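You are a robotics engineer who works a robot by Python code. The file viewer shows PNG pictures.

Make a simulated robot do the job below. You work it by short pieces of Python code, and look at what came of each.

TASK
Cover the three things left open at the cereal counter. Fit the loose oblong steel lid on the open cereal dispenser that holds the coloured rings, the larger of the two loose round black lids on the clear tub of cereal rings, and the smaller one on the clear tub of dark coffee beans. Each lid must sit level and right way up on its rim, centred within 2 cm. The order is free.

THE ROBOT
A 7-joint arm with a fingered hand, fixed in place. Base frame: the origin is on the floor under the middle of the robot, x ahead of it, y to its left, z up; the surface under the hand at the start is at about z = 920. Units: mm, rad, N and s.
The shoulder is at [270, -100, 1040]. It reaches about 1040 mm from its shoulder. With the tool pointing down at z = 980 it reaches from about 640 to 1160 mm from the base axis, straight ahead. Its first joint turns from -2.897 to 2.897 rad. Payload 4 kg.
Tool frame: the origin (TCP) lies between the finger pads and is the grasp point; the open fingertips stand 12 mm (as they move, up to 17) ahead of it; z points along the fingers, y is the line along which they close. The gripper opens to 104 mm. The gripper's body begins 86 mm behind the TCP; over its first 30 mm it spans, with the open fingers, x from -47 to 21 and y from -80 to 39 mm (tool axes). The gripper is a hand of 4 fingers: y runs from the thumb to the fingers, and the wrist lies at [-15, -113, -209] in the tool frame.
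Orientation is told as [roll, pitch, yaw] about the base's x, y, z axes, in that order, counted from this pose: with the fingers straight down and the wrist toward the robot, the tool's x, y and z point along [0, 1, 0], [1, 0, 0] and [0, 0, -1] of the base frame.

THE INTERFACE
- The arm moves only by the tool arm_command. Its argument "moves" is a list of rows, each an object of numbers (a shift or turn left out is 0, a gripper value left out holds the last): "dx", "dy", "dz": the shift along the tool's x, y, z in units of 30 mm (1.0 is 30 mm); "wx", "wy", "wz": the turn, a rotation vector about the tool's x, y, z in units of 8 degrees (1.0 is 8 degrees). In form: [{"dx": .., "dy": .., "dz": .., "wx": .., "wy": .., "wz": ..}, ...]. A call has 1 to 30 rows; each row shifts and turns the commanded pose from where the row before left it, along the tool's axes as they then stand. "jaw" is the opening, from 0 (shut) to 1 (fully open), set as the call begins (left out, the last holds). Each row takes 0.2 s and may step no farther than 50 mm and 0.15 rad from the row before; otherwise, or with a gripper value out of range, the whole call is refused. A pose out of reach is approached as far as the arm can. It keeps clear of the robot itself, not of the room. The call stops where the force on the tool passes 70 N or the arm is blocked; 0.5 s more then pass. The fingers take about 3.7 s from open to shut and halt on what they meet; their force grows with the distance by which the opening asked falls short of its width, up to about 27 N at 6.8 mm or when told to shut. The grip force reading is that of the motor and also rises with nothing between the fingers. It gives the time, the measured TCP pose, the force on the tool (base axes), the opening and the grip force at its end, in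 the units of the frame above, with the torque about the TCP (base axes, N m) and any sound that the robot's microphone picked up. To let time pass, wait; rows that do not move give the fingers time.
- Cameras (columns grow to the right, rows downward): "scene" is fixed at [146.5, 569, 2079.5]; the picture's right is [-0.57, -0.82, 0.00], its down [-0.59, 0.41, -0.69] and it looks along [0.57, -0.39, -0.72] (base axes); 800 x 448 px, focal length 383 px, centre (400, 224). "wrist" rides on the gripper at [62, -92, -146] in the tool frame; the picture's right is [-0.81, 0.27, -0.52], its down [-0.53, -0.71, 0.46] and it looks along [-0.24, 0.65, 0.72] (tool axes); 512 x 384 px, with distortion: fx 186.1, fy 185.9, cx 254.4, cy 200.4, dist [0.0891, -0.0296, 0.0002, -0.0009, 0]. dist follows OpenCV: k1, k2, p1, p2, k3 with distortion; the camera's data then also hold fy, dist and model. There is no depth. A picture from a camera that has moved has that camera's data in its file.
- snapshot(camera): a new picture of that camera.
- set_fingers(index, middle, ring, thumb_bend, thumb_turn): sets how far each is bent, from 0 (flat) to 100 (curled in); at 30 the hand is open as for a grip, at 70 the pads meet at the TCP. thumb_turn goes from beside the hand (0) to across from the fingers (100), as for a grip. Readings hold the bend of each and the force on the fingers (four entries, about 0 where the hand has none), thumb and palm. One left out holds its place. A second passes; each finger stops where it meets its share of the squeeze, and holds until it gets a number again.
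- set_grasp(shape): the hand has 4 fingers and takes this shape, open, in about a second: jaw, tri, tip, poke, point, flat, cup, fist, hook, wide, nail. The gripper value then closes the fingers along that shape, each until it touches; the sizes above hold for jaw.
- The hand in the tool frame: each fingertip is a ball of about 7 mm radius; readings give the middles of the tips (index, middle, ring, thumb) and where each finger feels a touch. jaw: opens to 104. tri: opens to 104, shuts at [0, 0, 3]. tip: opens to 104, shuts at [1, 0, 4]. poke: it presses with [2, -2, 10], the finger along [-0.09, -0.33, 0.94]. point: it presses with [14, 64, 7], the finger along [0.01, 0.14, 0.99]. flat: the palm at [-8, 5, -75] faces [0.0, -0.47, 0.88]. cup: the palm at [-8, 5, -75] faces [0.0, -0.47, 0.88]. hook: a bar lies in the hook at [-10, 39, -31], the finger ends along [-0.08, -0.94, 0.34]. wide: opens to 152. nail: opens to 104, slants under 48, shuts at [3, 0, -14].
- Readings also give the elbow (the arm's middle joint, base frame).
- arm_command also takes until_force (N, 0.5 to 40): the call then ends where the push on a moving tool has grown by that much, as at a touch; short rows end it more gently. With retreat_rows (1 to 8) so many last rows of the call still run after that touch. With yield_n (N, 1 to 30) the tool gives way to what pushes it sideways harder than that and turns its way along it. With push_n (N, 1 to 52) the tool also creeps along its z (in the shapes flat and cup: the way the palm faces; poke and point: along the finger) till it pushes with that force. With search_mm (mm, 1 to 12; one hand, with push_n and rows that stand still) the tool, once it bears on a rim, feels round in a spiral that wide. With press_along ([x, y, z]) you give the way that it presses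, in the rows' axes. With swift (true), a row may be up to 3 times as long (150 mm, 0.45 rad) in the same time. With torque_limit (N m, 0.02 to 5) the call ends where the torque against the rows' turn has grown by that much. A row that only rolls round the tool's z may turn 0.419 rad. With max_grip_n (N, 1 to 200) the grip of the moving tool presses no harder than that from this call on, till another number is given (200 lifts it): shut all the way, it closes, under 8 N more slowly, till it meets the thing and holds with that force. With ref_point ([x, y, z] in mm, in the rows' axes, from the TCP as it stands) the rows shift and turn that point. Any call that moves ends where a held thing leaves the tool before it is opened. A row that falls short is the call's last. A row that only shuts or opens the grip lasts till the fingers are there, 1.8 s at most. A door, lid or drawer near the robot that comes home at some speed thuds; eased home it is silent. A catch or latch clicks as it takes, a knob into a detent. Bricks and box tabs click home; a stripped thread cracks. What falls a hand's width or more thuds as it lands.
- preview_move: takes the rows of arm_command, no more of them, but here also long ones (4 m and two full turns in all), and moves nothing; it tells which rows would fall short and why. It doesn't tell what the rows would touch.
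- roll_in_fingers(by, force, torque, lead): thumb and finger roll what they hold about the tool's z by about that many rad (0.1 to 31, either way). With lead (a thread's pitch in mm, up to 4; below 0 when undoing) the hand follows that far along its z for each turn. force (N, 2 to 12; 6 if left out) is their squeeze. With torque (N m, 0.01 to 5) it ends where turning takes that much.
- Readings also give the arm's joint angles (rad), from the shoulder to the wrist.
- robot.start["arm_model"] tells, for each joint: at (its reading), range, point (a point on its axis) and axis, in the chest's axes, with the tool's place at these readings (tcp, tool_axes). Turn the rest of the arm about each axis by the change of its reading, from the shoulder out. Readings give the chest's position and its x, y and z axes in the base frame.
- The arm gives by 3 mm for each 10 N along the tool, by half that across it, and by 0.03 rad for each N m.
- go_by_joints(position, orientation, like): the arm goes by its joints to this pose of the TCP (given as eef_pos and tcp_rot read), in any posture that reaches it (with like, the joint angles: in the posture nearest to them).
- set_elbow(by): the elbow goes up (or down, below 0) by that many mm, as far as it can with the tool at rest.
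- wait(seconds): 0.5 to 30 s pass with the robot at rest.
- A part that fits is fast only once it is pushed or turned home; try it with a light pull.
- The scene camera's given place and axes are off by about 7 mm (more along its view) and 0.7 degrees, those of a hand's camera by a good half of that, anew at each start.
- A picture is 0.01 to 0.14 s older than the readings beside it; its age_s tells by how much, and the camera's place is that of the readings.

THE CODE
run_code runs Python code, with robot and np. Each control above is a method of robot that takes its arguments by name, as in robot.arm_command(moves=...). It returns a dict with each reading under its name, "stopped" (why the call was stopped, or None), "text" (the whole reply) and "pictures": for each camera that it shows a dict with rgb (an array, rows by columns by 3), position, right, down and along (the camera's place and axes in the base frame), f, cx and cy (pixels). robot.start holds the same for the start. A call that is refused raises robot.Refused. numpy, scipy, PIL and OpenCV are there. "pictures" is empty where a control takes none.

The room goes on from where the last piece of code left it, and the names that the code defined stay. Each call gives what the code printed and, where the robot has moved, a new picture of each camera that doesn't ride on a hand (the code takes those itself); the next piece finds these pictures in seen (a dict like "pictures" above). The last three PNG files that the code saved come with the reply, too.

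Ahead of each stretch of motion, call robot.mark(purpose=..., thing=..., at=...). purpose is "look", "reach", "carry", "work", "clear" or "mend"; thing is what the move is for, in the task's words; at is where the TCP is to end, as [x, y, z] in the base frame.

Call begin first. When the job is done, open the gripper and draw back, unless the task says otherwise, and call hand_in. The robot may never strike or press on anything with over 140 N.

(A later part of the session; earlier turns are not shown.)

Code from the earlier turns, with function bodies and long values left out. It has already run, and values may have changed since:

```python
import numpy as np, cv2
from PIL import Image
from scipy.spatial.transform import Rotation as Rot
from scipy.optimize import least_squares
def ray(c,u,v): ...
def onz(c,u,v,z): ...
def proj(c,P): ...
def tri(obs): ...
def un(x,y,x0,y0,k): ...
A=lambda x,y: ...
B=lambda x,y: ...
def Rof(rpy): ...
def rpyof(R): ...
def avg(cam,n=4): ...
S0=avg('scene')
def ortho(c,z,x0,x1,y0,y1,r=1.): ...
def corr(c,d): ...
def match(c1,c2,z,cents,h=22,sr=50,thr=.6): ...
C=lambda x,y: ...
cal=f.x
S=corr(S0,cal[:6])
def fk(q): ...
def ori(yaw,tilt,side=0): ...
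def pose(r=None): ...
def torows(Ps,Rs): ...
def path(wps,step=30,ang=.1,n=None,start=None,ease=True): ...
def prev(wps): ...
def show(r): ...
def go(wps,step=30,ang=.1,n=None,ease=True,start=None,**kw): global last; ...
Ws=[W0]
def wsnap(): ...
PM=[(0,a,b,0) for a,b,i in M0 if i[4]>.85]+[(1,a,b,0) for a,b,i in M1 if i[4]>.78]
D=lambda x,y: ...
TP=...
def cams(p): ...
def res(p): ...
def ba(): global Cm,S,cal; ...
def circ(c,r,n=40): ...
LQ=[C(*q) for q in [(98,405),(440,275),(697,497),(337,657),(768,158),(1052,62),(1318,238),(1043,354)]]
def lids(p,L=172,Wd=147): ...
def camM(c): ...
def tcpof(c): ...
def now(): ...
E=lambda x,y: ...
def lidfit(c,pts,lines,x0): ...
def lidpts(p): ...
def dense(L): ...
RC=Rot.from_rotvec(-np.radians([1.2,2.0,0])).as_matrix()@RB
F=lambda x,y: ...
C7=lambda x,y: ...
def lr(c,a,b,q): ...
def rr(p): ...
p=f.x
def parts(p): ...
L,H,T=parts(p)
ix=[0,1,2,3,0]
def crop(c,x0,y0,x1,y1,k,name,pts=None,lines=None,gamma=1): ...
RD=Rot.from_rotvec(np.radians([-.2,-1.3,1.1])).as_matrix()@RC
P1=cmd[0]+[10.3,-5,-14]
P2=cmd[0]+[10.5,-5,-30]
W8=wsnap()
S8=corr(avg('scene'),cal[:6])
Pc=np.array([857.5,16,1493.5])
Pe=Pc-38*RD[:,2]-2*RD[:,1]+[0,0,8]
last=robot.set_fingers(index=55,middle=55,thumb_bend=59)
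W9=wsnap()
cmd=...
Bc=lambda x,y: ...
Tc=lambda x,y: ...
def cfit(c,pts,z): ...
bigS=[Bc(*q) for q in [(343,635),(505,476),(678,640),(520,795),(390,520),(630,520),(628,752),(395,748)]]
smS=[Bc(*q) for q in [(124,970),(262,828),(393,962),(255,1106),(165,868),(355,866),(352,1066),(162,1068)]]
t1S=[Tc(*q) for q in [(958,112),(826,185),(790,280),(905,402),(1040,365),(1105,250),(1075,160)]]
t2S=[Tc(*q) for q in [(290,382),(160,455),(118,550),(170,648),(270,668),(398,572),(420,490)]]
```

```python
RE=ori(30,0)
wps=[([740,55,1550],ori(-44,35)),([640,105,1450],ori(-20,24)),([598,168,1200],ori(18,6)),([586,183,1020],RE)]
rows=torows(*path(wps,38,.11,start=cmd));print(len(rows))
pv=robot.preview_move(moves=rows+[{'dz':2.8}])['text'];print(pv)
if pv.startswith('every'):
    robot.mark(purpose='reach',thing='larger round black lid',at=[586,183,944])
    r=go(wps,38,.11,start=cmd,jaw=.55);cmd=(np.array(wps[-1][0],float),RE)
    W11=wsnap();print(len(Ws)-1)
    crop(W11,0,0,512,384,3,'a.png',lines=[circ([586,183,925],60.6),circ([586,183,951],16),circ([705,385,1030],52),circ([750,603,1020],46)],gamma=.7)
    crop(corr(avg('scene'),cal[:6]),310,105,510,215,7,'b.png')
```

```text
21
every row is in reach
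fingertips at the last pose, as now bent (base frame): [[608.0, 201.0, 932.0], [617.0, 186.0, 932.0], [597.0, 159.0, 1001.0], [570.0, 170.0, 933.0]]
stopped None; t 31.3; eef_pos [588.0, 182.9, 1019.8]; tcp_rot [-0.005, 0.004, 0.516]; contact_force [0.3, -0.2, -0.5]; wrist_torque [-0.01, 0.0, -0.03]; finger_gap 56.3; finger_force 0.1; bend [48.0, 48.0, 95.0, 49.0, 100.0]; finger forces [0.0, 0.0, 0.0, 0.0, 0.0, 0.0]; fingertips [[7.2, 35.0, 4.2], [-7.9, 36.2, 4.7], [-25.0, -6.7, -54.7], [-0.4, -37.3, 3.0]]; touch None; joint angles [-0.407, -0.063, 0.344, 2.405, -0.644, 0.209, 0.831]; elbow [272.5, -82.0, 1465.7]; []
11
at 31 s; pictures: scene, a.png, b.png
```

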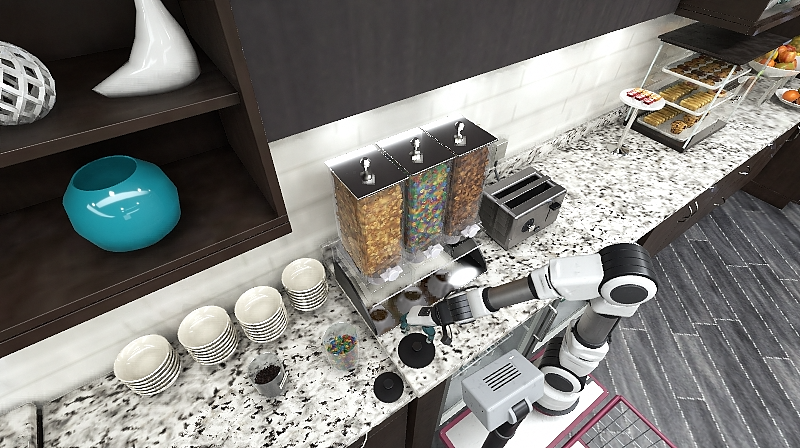

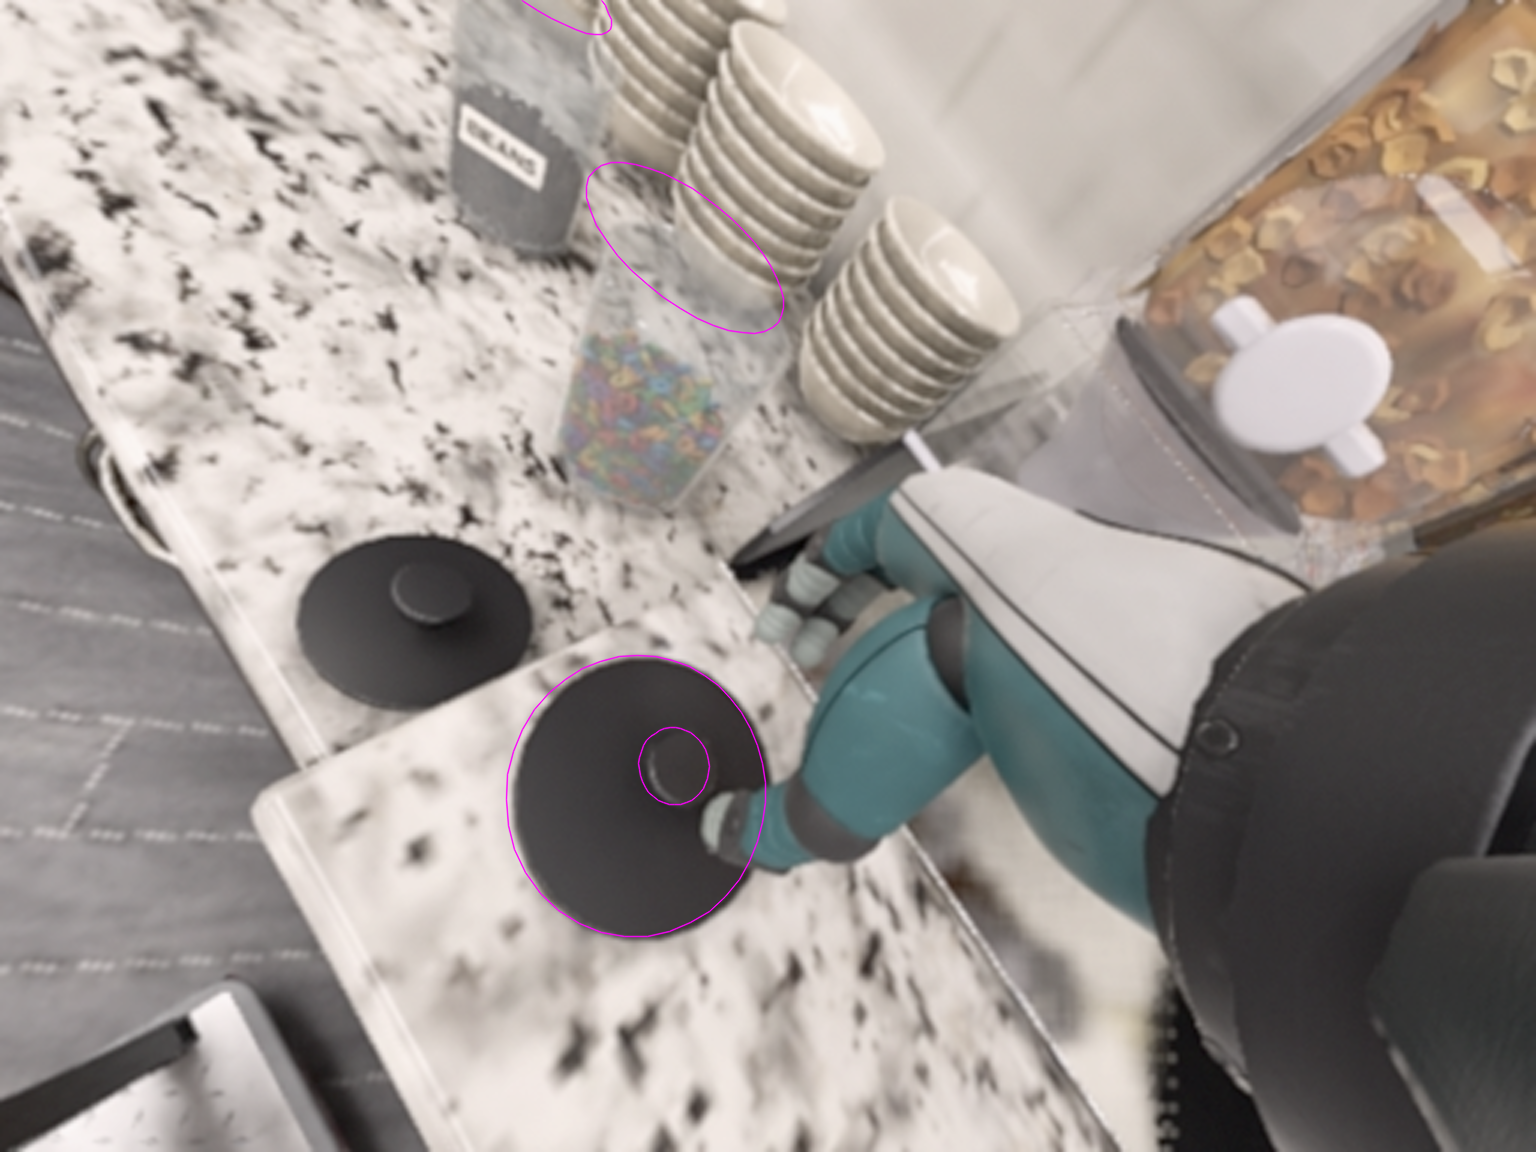

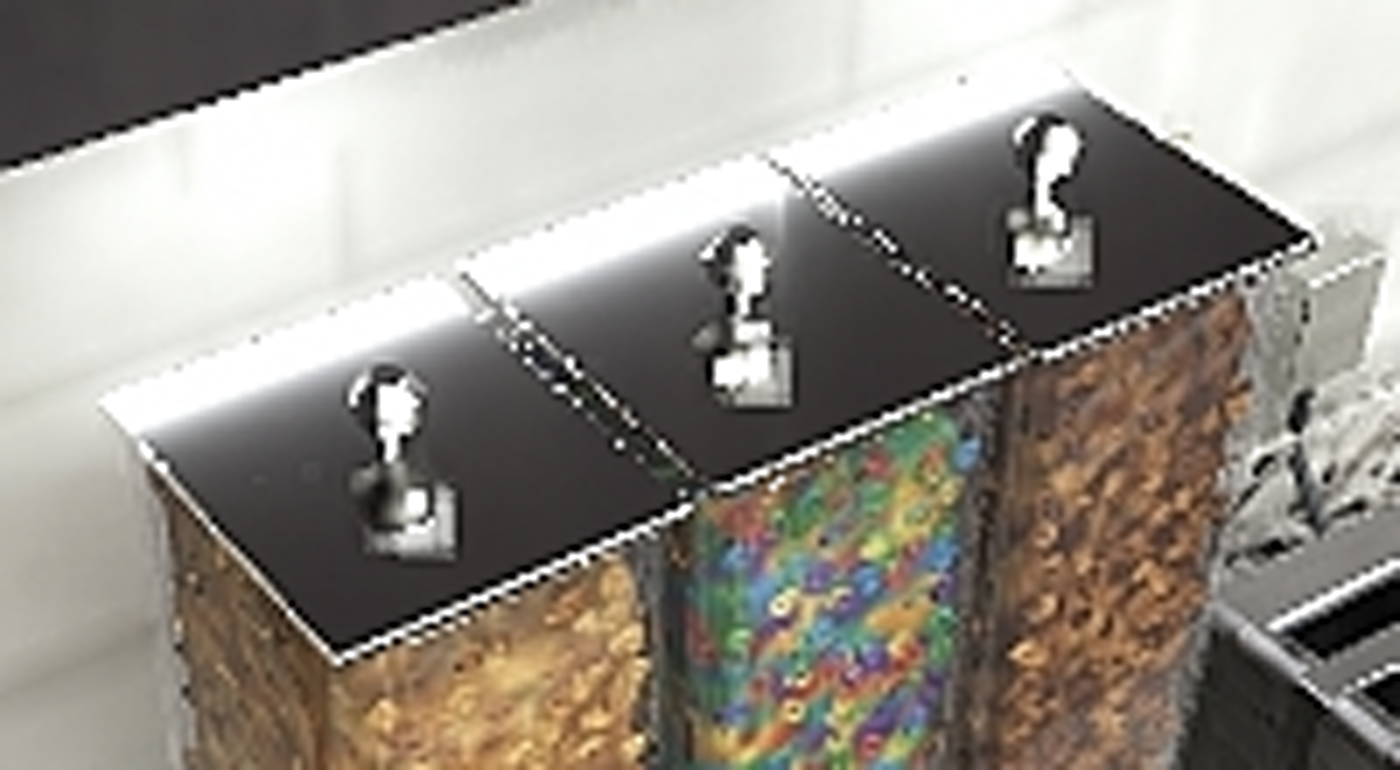

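```python
print(tri([(S,*Bc(256,933)),(W11,*D(432,592))]))
print(tri([(S,*Bc(514,594)),(W11,*D(681,765))]))
Ma=match(W11,S,920,[(x,y) for x in (500,530,560,590,620,650) for y in (95,)]+[(495,130),(495,170),(495,210),(520,235),(665,130),(650,235)],h=18,sr=12,thr=.75)
for m in Ma: print(m[2])
cents=[(x,y) for x in range(500,660,35) for y in range(400,760,45)]+[(630,350),(640,320)]
for z in (860,870,880,890):
    Mb=match(W11,S,z,cents,h=24,sr=25,thr=.8);print(z,len(Mb),np.median([m[2] for m in Mb],0) if Mb else None)
crop(W11,90,165,270,325,7,'a.png',gamma=.5)
crop(W11,140,0,290,180,7,'b.png',gamma=1.1)
```

```text
(array([555.7 , 313.08, 901.47]), [0.6, 0.6])
(array([588.1 , 181.55, 948.59]), [1.3, 1.3])
[530.    95.    -2.04   4.1    0.94]
[560.    95.    -2.04   4.27   0.93]
[590.    95.    -2.87   3.56   0.97]
[495.   170.    -1.59   3.62   0.97]
[495.   210.    -1.52   3.12   0.98]
[520.   235.    -1.61   3.16   0.96]
[650.   235.    -2.1    0.15   0.89]
860 29 [605.   490.    -1.65 -13.7    0.94]
870 30 [605.   490.    -1.2   -3.65   0.95]
880 28 [605.   490.    -0.74   6.68   0.96]
890 26 [605.   490.     0.07  17.01   0.95]
at 31 s; pictures: a.png, b.png
```

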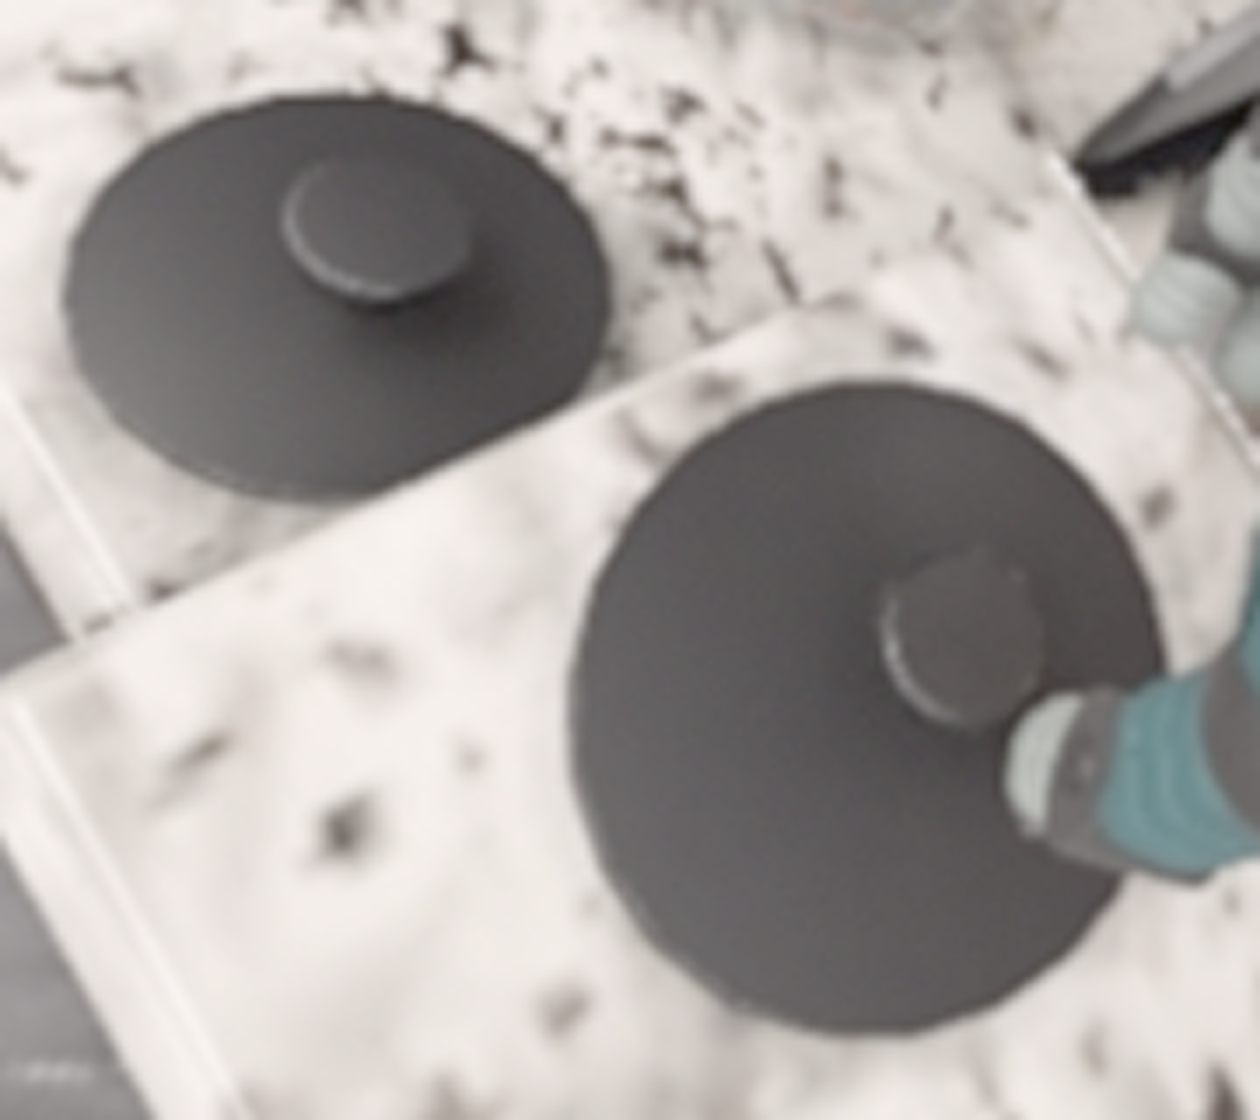

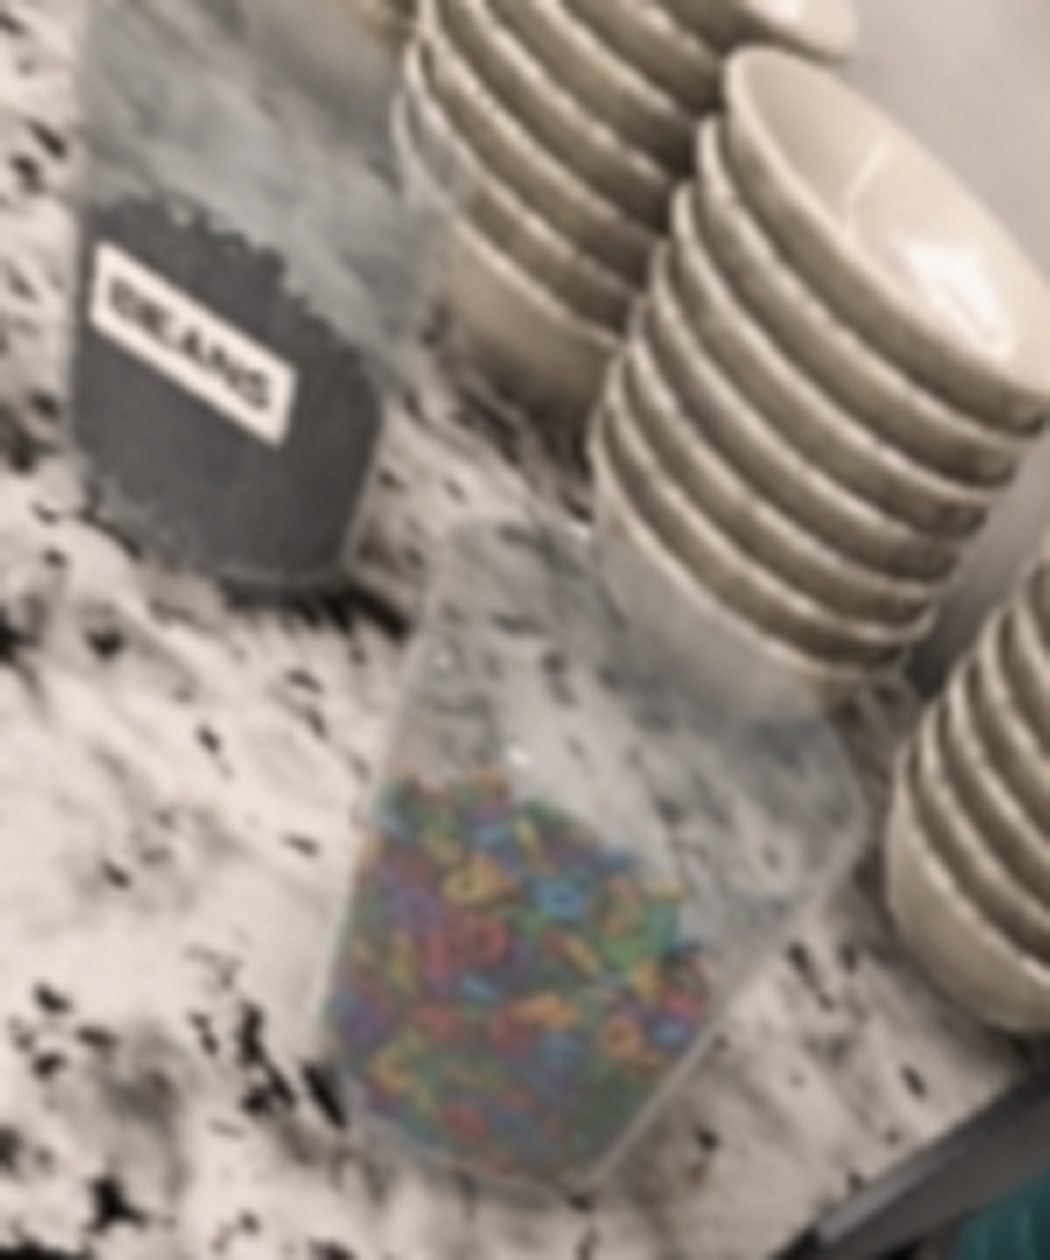

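```python
Mb=match(W11,S,873,cents,h=24,sr=15,thr=.88)
PM+=[(11,a,b,0) for a,b,i in Ma if i[4]>.9]+[(11,a,b,1) for a,b,i in Mb]
use=[0,1,6,7,11]
def cams(p):
    d={i:corr(c,p[6:12]) for i,c in enumerate(Ws) if i in use}
    for k,i in enumerate(use): d[i]=corr(d[i],p[14+6*k:20+6*k])
    d['s']=corr(S0,p[:6]);return d
def res2(p):
    return np.r_[res(p),(p[14:].reshape(-1,6)/[.003,.003,.003,1.2,1.2,1.2]).ravel()]
def ba():
    global cal,Cm,S
    x0=np.zeros(14+6*len(use));x0[:len(cal)]=cal;x0[13]=873
    f=least_squares(res2,x0,loss='soft_l1',x_scale='jac',max_nfev=25);cal=f.x
    print(np.degrees(cal[:3]),cal[3:6],np.degrees(cal[6:9]),cal[9:14],'rms',np.sqrt(np.mean(f.fun**2)))
    print(cal[14:].reshape(-1,6)*[1e3,1e3,1e3,1,1,1])
    Cm=cams(cal);S=Cm['s']
ba();W11=Cm[11]
def c3(obs,x0):
    def r(p):
        return [ (np.linalg.norm(onz(c,*q,p[2])[:2]-p[:2])-p[3]) for c,qs in obs for q in qs]
    f=least_squares(r,x0,loss='soft_l1');return f.x,np.std(f.fun).round(2)
G1=lambda x,y:un(x,y,90,165,7);G2=lambda x,y:un(x,y,140,0,7)
bigW=[G1(*q) for q in [(570,715),(600,570),(700,440),(870,380),(1040,440),(1140,570),(1050,972),(870,1036),(700,985),(605,860)]]
smW=[G1(*q) for q in [(63,300),(130,170),(330,93),(520,145),(610,290),(580,390),(320,505),(140,432)]]
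print('big',c3([(S,bigS),(W11,bigW)],[586,183,925,60]))
print('small',c3([(S,smS),(W11,smW)],[555,313,880,47]))
print('bigknob',tri([(S,*Bc(514,594)),(W11,*G1(963,638))]),'small',tri([(S,*Bc(256,933)),(W11,*G1(378,226))]))
print(cfit(W11,[G1(*q) for q in [(880,630),(905,700),(965,730),(1045,650),(1022,572),(965,548),(900,575)]],948))
print(cfit(W11,[G1(*q) for q in [(283,215),(310,270),(385,303),(472,245),(440,178),(360,152),(305,168)]],901))
t1W=[G2(*q) for q in [(440,570),(470,522),(575,535),(865,830),(830,730),(520,755),(450,660)]]
tub1,e=c3([(S,t1S),(W11,t1W)],[720,380,1000,53]);print(tub1,e)
crop(W11,140,0,290,180,7,'b.png',lines=[circ(tub1[:3],tub1[3]),circ([*tub1[:2],cal[13]],45)])
im=W11['rgb'][175:225,118:170].astype(float);a=cv2.resize(np.clip(im*4,0,255).astype(np.uint8),None,fx=12,fy=12,interpolation=cv2.INTER_CUBIC)
im=W11['rgb'][232:282,200:252].astype(float);b=cv2.resize(np.clip(im*4,0,255).astype(np.uint8),None,fx=12,fy=12,interpolation=cv2.INTER_CUBIC)
Image.fromarray(np.hstack([a,b])).save('a.png')
```

```text
[ 0.97  0.51 -0.52] [ 1.33 -0.06  3.95] [-0.24 -0.38 -0.02] [  0.48  -4.56  -7.38 920.06 877.05] rms 0.6033590289677068
[[ 0.05 -0.3  -1.29  0.46 -0.37  1.49]
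 [ 2.38  0.17  0.36 -0.49 -0.61 -0.38]
 [-6.62 -1.7   0.87  0.06 -0.35 -0.97]
 [-1.15 -0.32 -0.88 -0.18  2.15 -0.17]
 [ 1.1   0.84  0.75  0.18 -0.08  0.03]]
big (array([588.15, 181.22, 924.82,  60.06]), np.float64(0.57))
small (array([555.48, 310.73, 880.87,  46.95]), np.float64(0.56))
bigknob (array([588.26, 180.93, 950.63]), [0.0, 0.0]) small (array([555.42, 311.35, 906.75]), [0.0, 0.0])
[590.54 180.91  16.49]
[557.72 314.05  16.32]
[ 719.19  377.04 1006.18   53.04] 1.23
at 31 s; pictures: b.png, a.png
```

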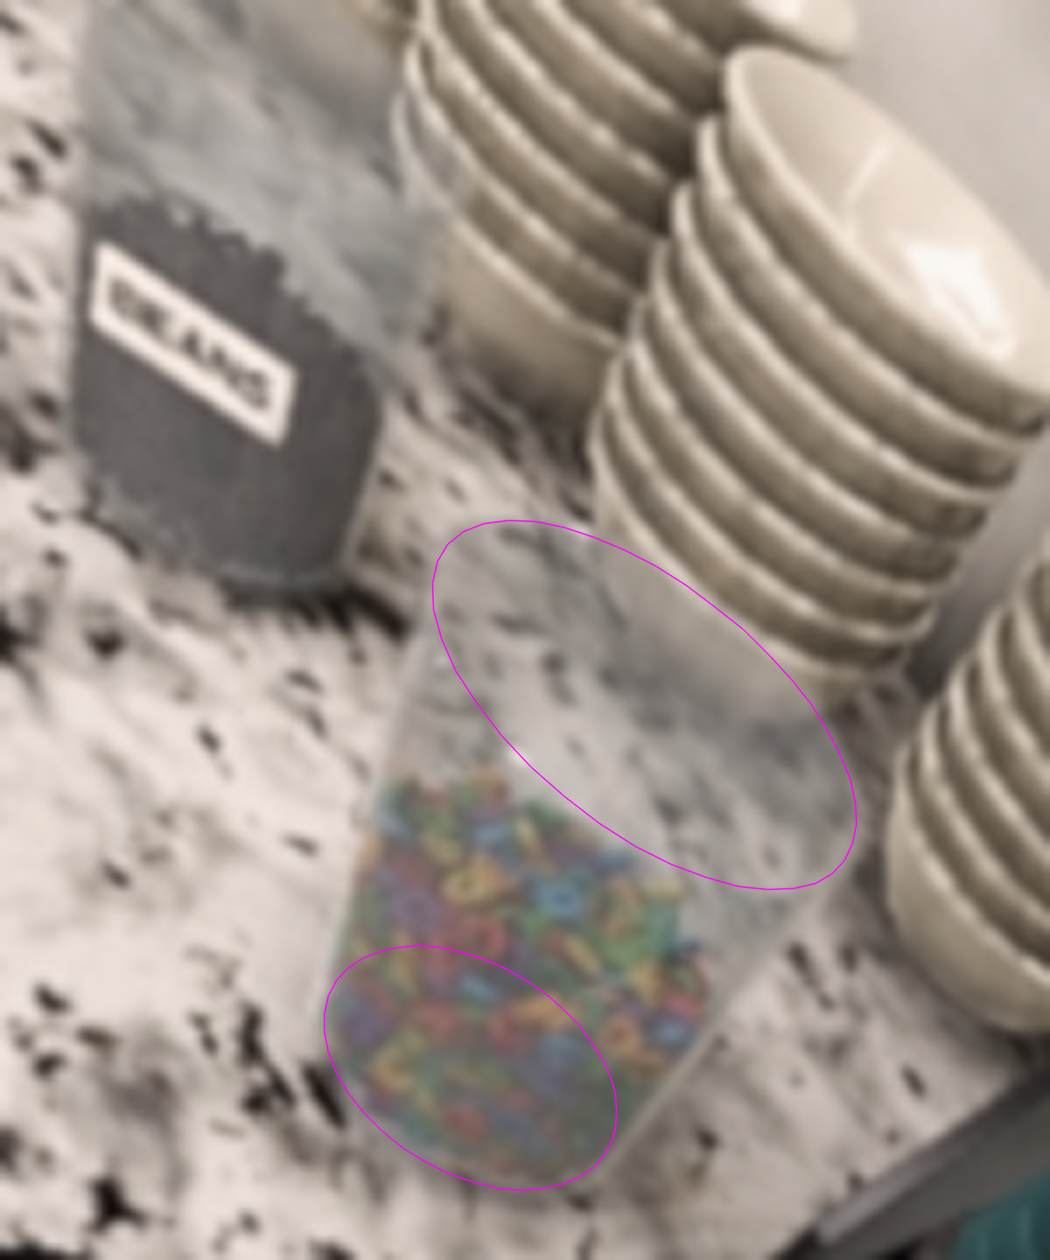

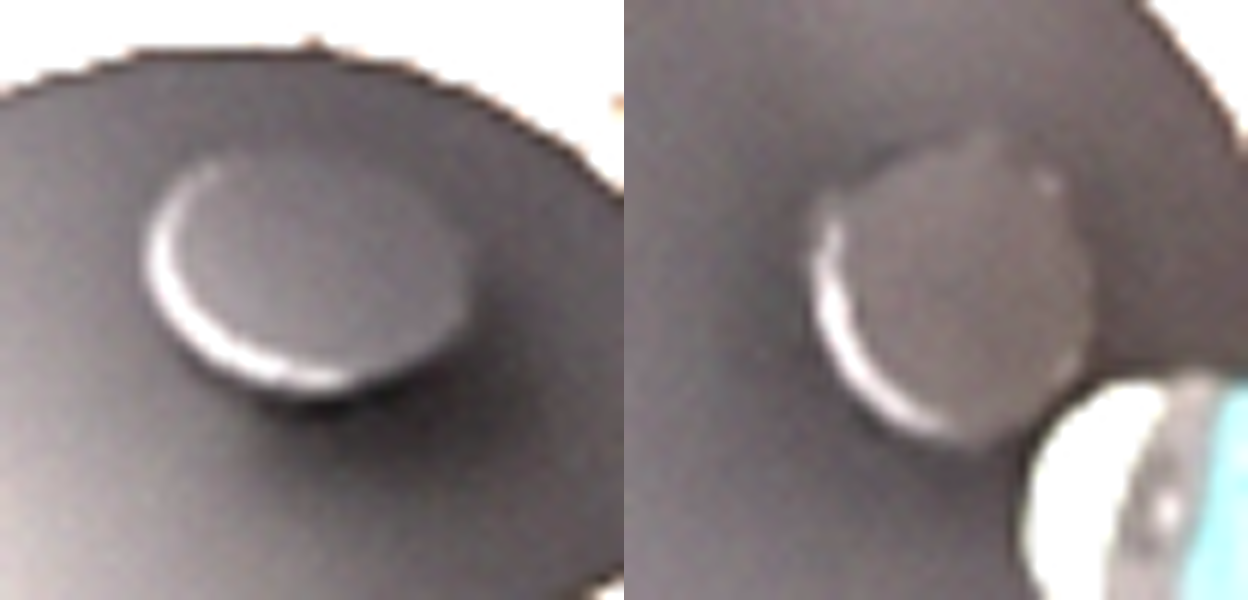

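```python
print(tcpof(Ws[11])[0],robot.preview_move(moves=[{'dx':0}])['text'])
P,R=pose();print(P+(R@np.array(last['fingertips']).T).T)
cmd=((tcpof(Ws[11])[0]+pose()[0])/2,RE)
r=go([([588.2,181,945.5],RE)],n=6,start=cmd,jaw=.46);cmd=(np.array([588.2,181,945.5]),RE)
W12=wsnap();print(tcpof(Ws[-1])[0])
crop(W12,160,160,340,330,6,'a.png',lines=[circ([588.2,181,925],60),circ([588.2,181,950.6],16.3)],gamma=.55)
if max(last['finger forces'])<1 and np.linalg.norm(pose()[0]-cmd[0])<4:
    last=robot.arm_command(moves=[{'dx':0}]*4,jaw=0,max_grip_n=11);show(last)
    W13=wsnap();crop(W13,160,160,340,330,6,'b.png',gamma=.55)
```

```text
[ 587.59  181.84 1020.71] every row is in reach
fingertips at the last pose, as now bent (base frame): [[614.0, 207.0, 1016.0], [624.0, 193.0, 1016.0], [594.0, 158.0, 1075.0], [556.0, 164.0, 1017.0]]
[[ 614.89  206.4  1015.42]
 [ 623.38  193.86 1014.99]
 [ 594.56  158.2  1074.65]
 [ 555.75  164.13 1016.95]]
stopped None; t 33.1; eef_pos [587.9, 181.3, 945.3]; tcp_rot [-0.005, 0.004, 0.516]; contact_force [-1.1, -0.7, 0.4]; wrist_torque [-0.01, 0.04, -0.01]; finger_gap 46.9; finger_force 0.1; bend [51.0, 51.0, 95.0, 53.0, 100.0]; finger forces [0.1, 0.0, 0.1, 0.0, 0.0, 0.0]; fingertips [[8.6, 30.6, 3.5], [-9.5, 30.5, 4.1], [-25.0, -6.7, -54.7], [0.2, -31.8, 3.1]]; touch None; joint angles [-0.325, 0.112, 0.454, 2.498, -1.984, 0.216, 2.173]; elbow [341.1, -54.0, 1455.0]; []
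[587.53 181.93 944.53]
stopped None; t 35.3; eef_pos [588.0, 181.6, 944.8]; tcp_rot [-0.003, 0.002, 0.515]; contact_force [-0.3, -0.2, -0.1]; wrist_torque [-0.01, 0.01, 0.03]; finger_gap 19.6; finger_force 10.9; bend [64.0, 66.0, 100.0, 63.0, 100.0]; finger forces [5.0, 4.5, 0.0, 0.0, 9.3, 0.0]; fingertips [[7.9, 15.5, 3.1], [-8.4, 12.4, 2.5], [-24.8, -4.8, -65.4], [-0.4, -14.2, 2.9]]; touch [[6.3, 16.1, -3.0], [-6.9, 11.0, 0.5], None, [0.0, -13.9, -3.3]]; joint angles [-0.325, 0.113, 0.456, 2.498, -1.988, 0.218, 2.176]; elbow [344.4, -57.0, 1457.1]; []
at 35 s; pictures: scene, a.png, b.png
```

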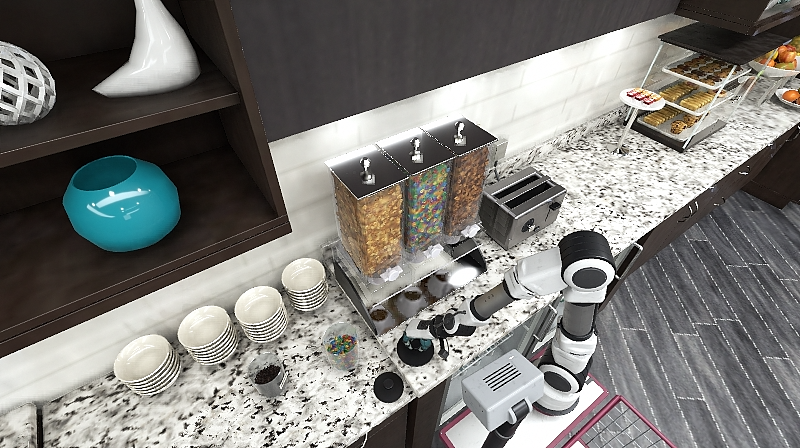

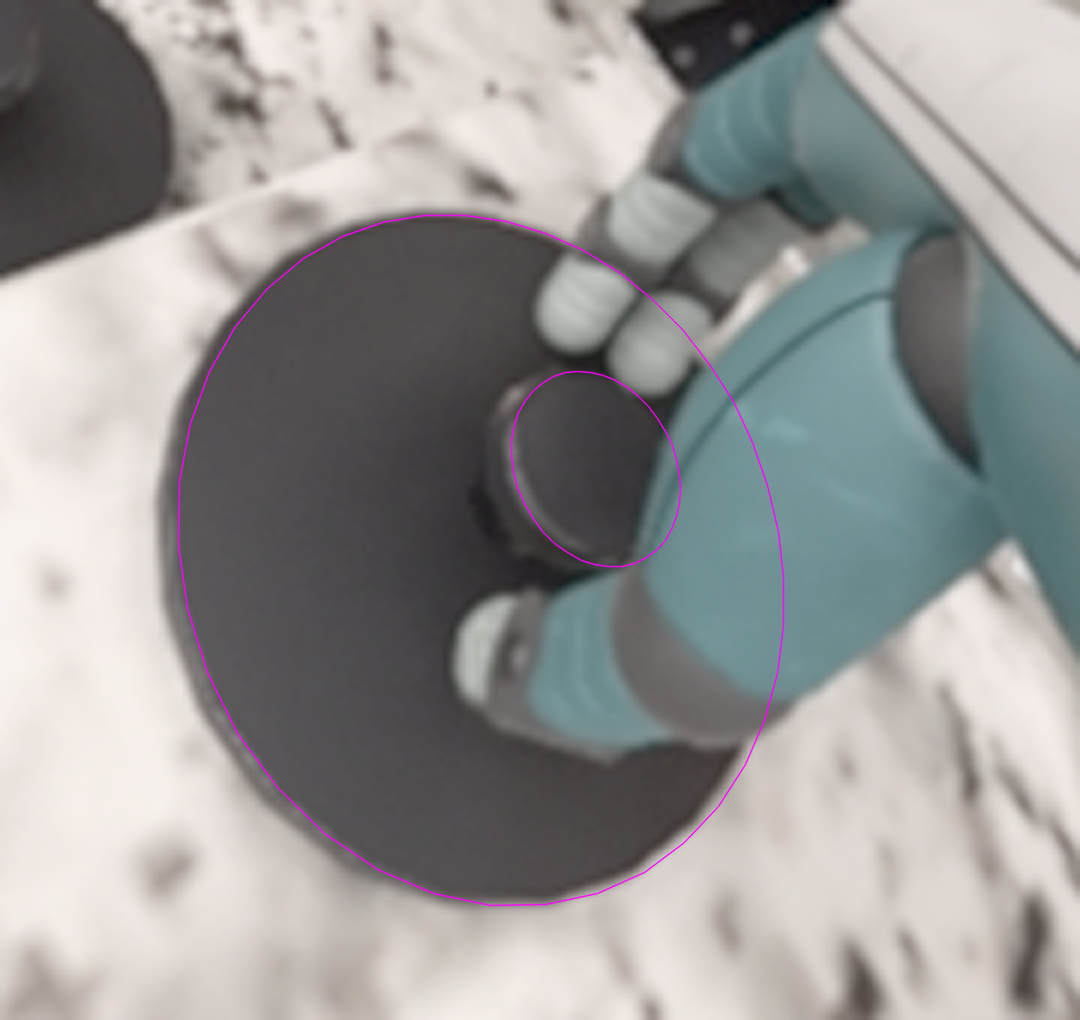

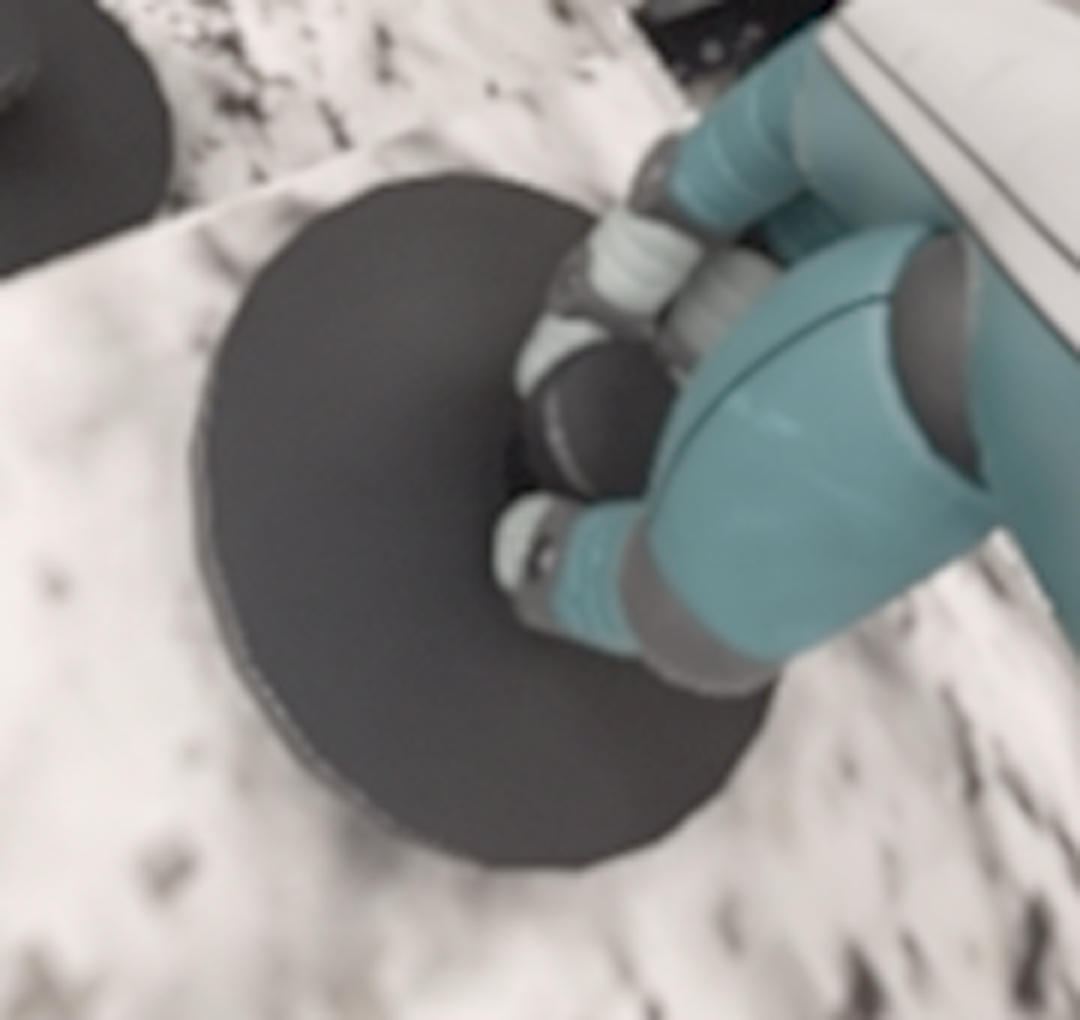

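```python
robot.mark(purpose='carry',thing='larger round black lid',at=[719,377,1030])
wps=[([592,187,990],RE),([622,232,1048],RE),([668,302,1066],RE)]
pv=robot.preview_move(moves=torows(*path(wps+[([719,377,1050],RE),([719,377,1025],RE)],26,start=cmd)))['text'];print(pv)
if pv.startswith('every'):
    r=go(wps,26,start=cmd);cmd=(np.array(wps[-1][0],float),RE)
    W14=wsnap();S14=corr(avg('scene'),cal[:6]);print(tcpof(Ws[-1])[0],len(Ws)-1)
    crop(W14,60,60,340,330,5,'a.png',lines=[circ(tub1[:3],tub1[3])],gamma=.8);crop(S14,300,260,440,390,9,'b.png',gamma=.7)
```

```text
every row is in reach
fingertips at the last pose, as now bent (base frame): [[730.0, 392.0, 1021.0], [735.0, 376.0, 1021.0], [728.0, 353.0, 1089.0], [707.0, 370.0, 1022.0]]
stopped None; t 37.9; eef_pos [670.5, 301.1, 1065.8]; tcp_rot [-0.003, 0.005, 0.516]; contact_force [-0.6, 0.3, 0.3]; wrist_torque [-0.03, -0.02, -0.03]; finger_gap 18.6; finger_force 11.0; bend [64.0, 66.0, 100.0, 63.0, 100.0]; finger forces [5.7, 4.6, 0.0, 0.0, 9.5, 0.1]; fingertips [[8.6, 14.7, 2.5], [-8.4, 12.4, 2.5], [-24.8, -4.8, -65.4], [-0.4, -14.2, 2.9]]; touch [[6.5, 15.6, -3.6], [-6.5, 10.7, -0.2], None, [0.4, -14.5, -4.5]]; joint angles [-0.433, 0.202, 0.449, 1.967, -0.684, 0.463, 0.867]; elbow [373.4, -34.8, 1447.8]; []
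[ 669.13  301.03 1065.34] 14
at 38 s; pictures: scene, a.png, b.png
```

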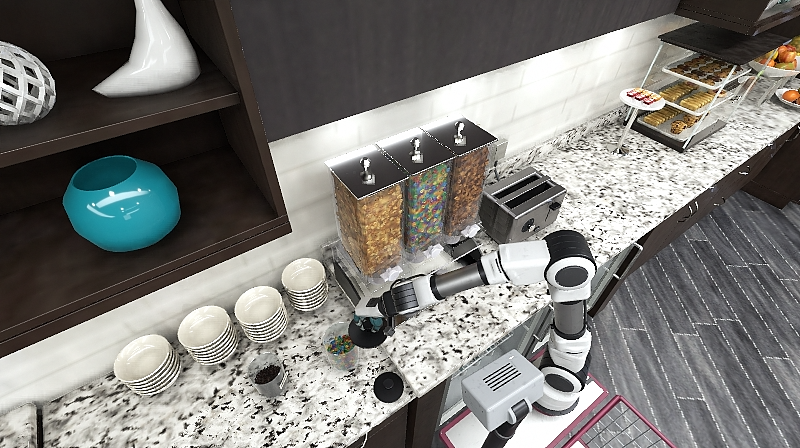

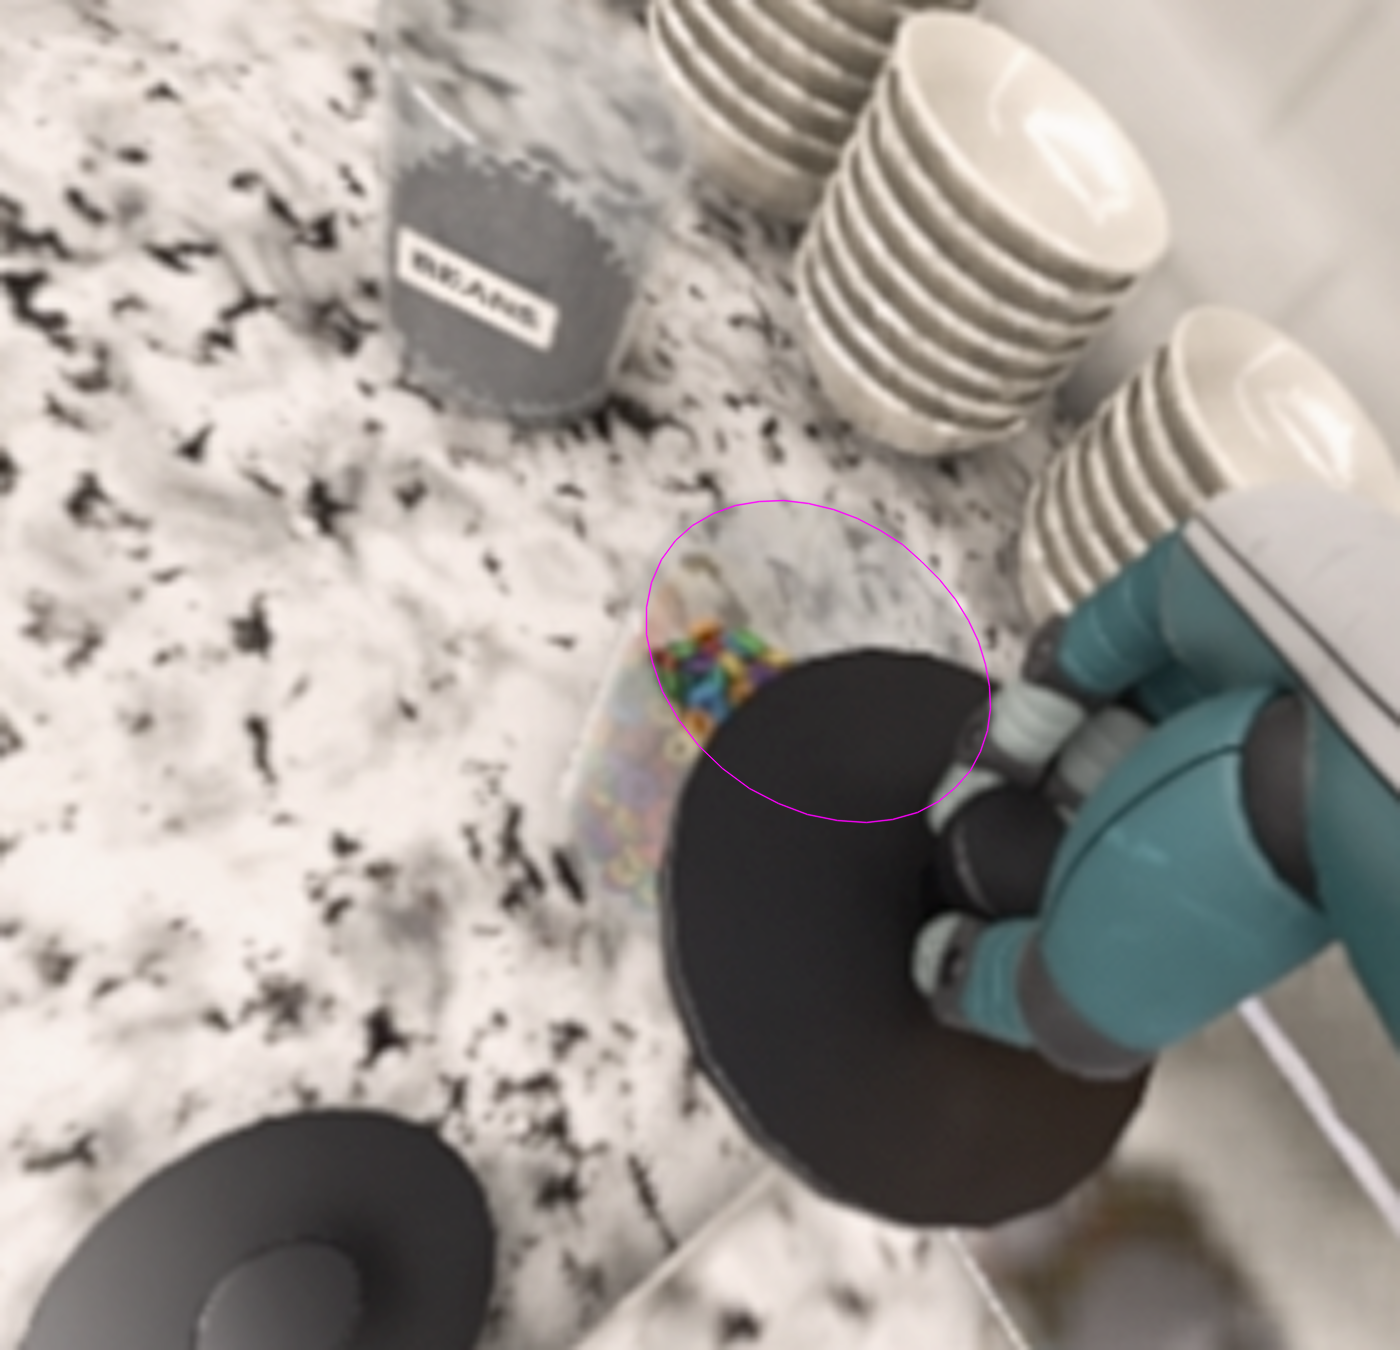

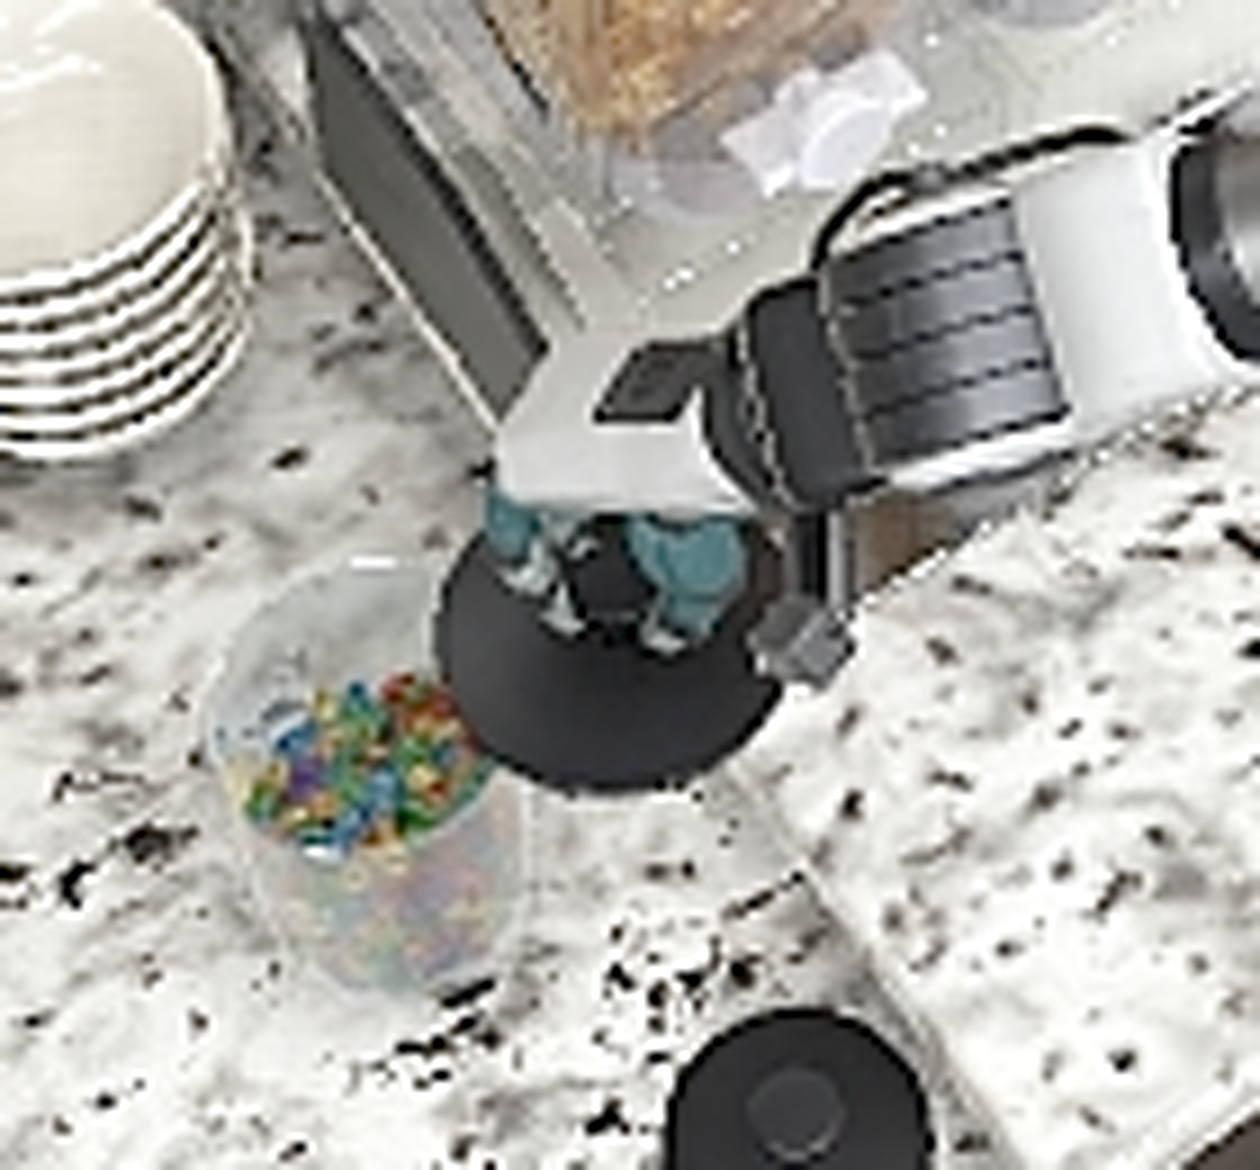

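```python
from scipy.ndimage import map_coordinates
from scipy.spatial import ConvexHull
def disc(p,r,th):
    R=Rot.from_rotvec([p[3],p[4],0]).as_matrix()
    return [p[:3]+(R@circ([0,0,-h],r,90).T).T for h in (0,th)]
def sil(c,p,r,th):
    Q=proj(c,np.vstack(disc(p,r,th)));return Q,ConvexHull(Q)
def edges(c,p,r,th,w=8):
    Q,h=sil(c,p,r,th);V=Q[h.vertices];ce=V.mean(0);out=[];im=c['rgb'].astype(float);g=im.mean(2)
    for v in V:
        n=(v-ce)/np.linalg.norm(v-ce);t=np.arange(-w,w,.2);X=v+t[:,None]*n
        if X[:,1].max()>g.shape[0]-2: continue
        s=map_coordinates(g,[X[:,1],X[:,0]],order=1);tl=map_coordinates(im[...,1]-im[...,0],[X[:,1],X[:,0]],order=1)
        if s[:8].max()>75 or tl.max()>9: continue
        k=np.argmax(s>100)
        if k==0 or k+8>=len(s) or s[k+7]<135: continue
        mid=(s[:8].mean()+s[k+7])/2;out.append(X[np.argmax(s>mid)]-.1*n)
    return np.array(out)
def sres(c,p,r,th,Epts):
    Q,h=sil(c,p,r,th);return (Epts@h.equations[:,:2].T+h.equations[:,2]).max(1)
def dfit(cs,p0,r,th,free=(0,1,2,3,4),knob=(),w=8):
    p=np.array(p0,float);free=list(free)
    for it in range(2):
        Es=[edges(c,p,r,th,w if it==0 else 4) for c in cs]
        def rf(x):
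            q=p.copy();q[free]=x;k=q[:3]+Rot.from_rotvec([q[3],q[4],0]).apply([0,0,25])
            return np.concatenate([sres(c,q,r,th,e) for c,e in zip(cs,Es) if len(e)]+[(proj(c,k)[0]-u)*1.5 for c,u in knob])
        f=least_squares(rf,p[free],loss='cauchy',f_scale=.5,x_scale=np.array([1,1,1,.02,.02])[free]);p[free]=f.x
    print(p[:3],np.degrees(p[3:]),[len(e) for e in Es],'mad',np.median(abs(f.fun)).round(2),'med',np.median(f.fun).round(2));return p
for r_ in (59.5,60,60.5): dfit([W12,S],[588,181,925.5,0,0],r_,5)
print(tcpof(Ws[12])[0])
pl=dfit([W14,S14],[671,298,1049,0,0],60,5)
dfit([W14],pl,60,5);dfit([W14,S14],pl,60,5,knob=[(S14,un(612,585,300,260,9))])
print(tcpof(Ws[14])[0])
kn=lambda p:p[:3]+Rot.from_rotvec([p[3],p[4],0]).apply(circ([0,0,25],16.3))
crop(W14,170,170,320,320,7,'a.png',lines=disc(pl,60,5)+[kn(pl)],gamma=.55)
crop(S14,335,300,405,360,14,'b.png',lines=disc(pl,60,5)+[kn(pl)],gamma=.55)
crop(W14,120,30,220,155,9,'c.png',gamma=1.2)
```

```text
[586.06 182.57 927.59] [-0.92 -0.65] [57, 90] mad 0.31 med 0.06
[586.9  182.43 926.12] [-0.53 -0.11] [57, 90] mad 0.3 med -0.01
[587.71 182.3  924.69] [-0.21  0.41] [57, 91] mad 0.28 med -0.09
[587.53 181.93 944.53]
[ 672.18  303.3  1053.68] [1.28 1.83] [42, 37] mad 0.11 med -0.01
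[ 672.12  303.25 1053.84] [1.41 2.06] [42] mad 0.18 med 0.0
[ 672.25  303.33 1053.63] [1.18 1.73] [41, 37] mad 0.11 med 0.05
[ 669.13  301.03 1065.34]
at 38 s; pictures: a.png, b.png, c.png
```

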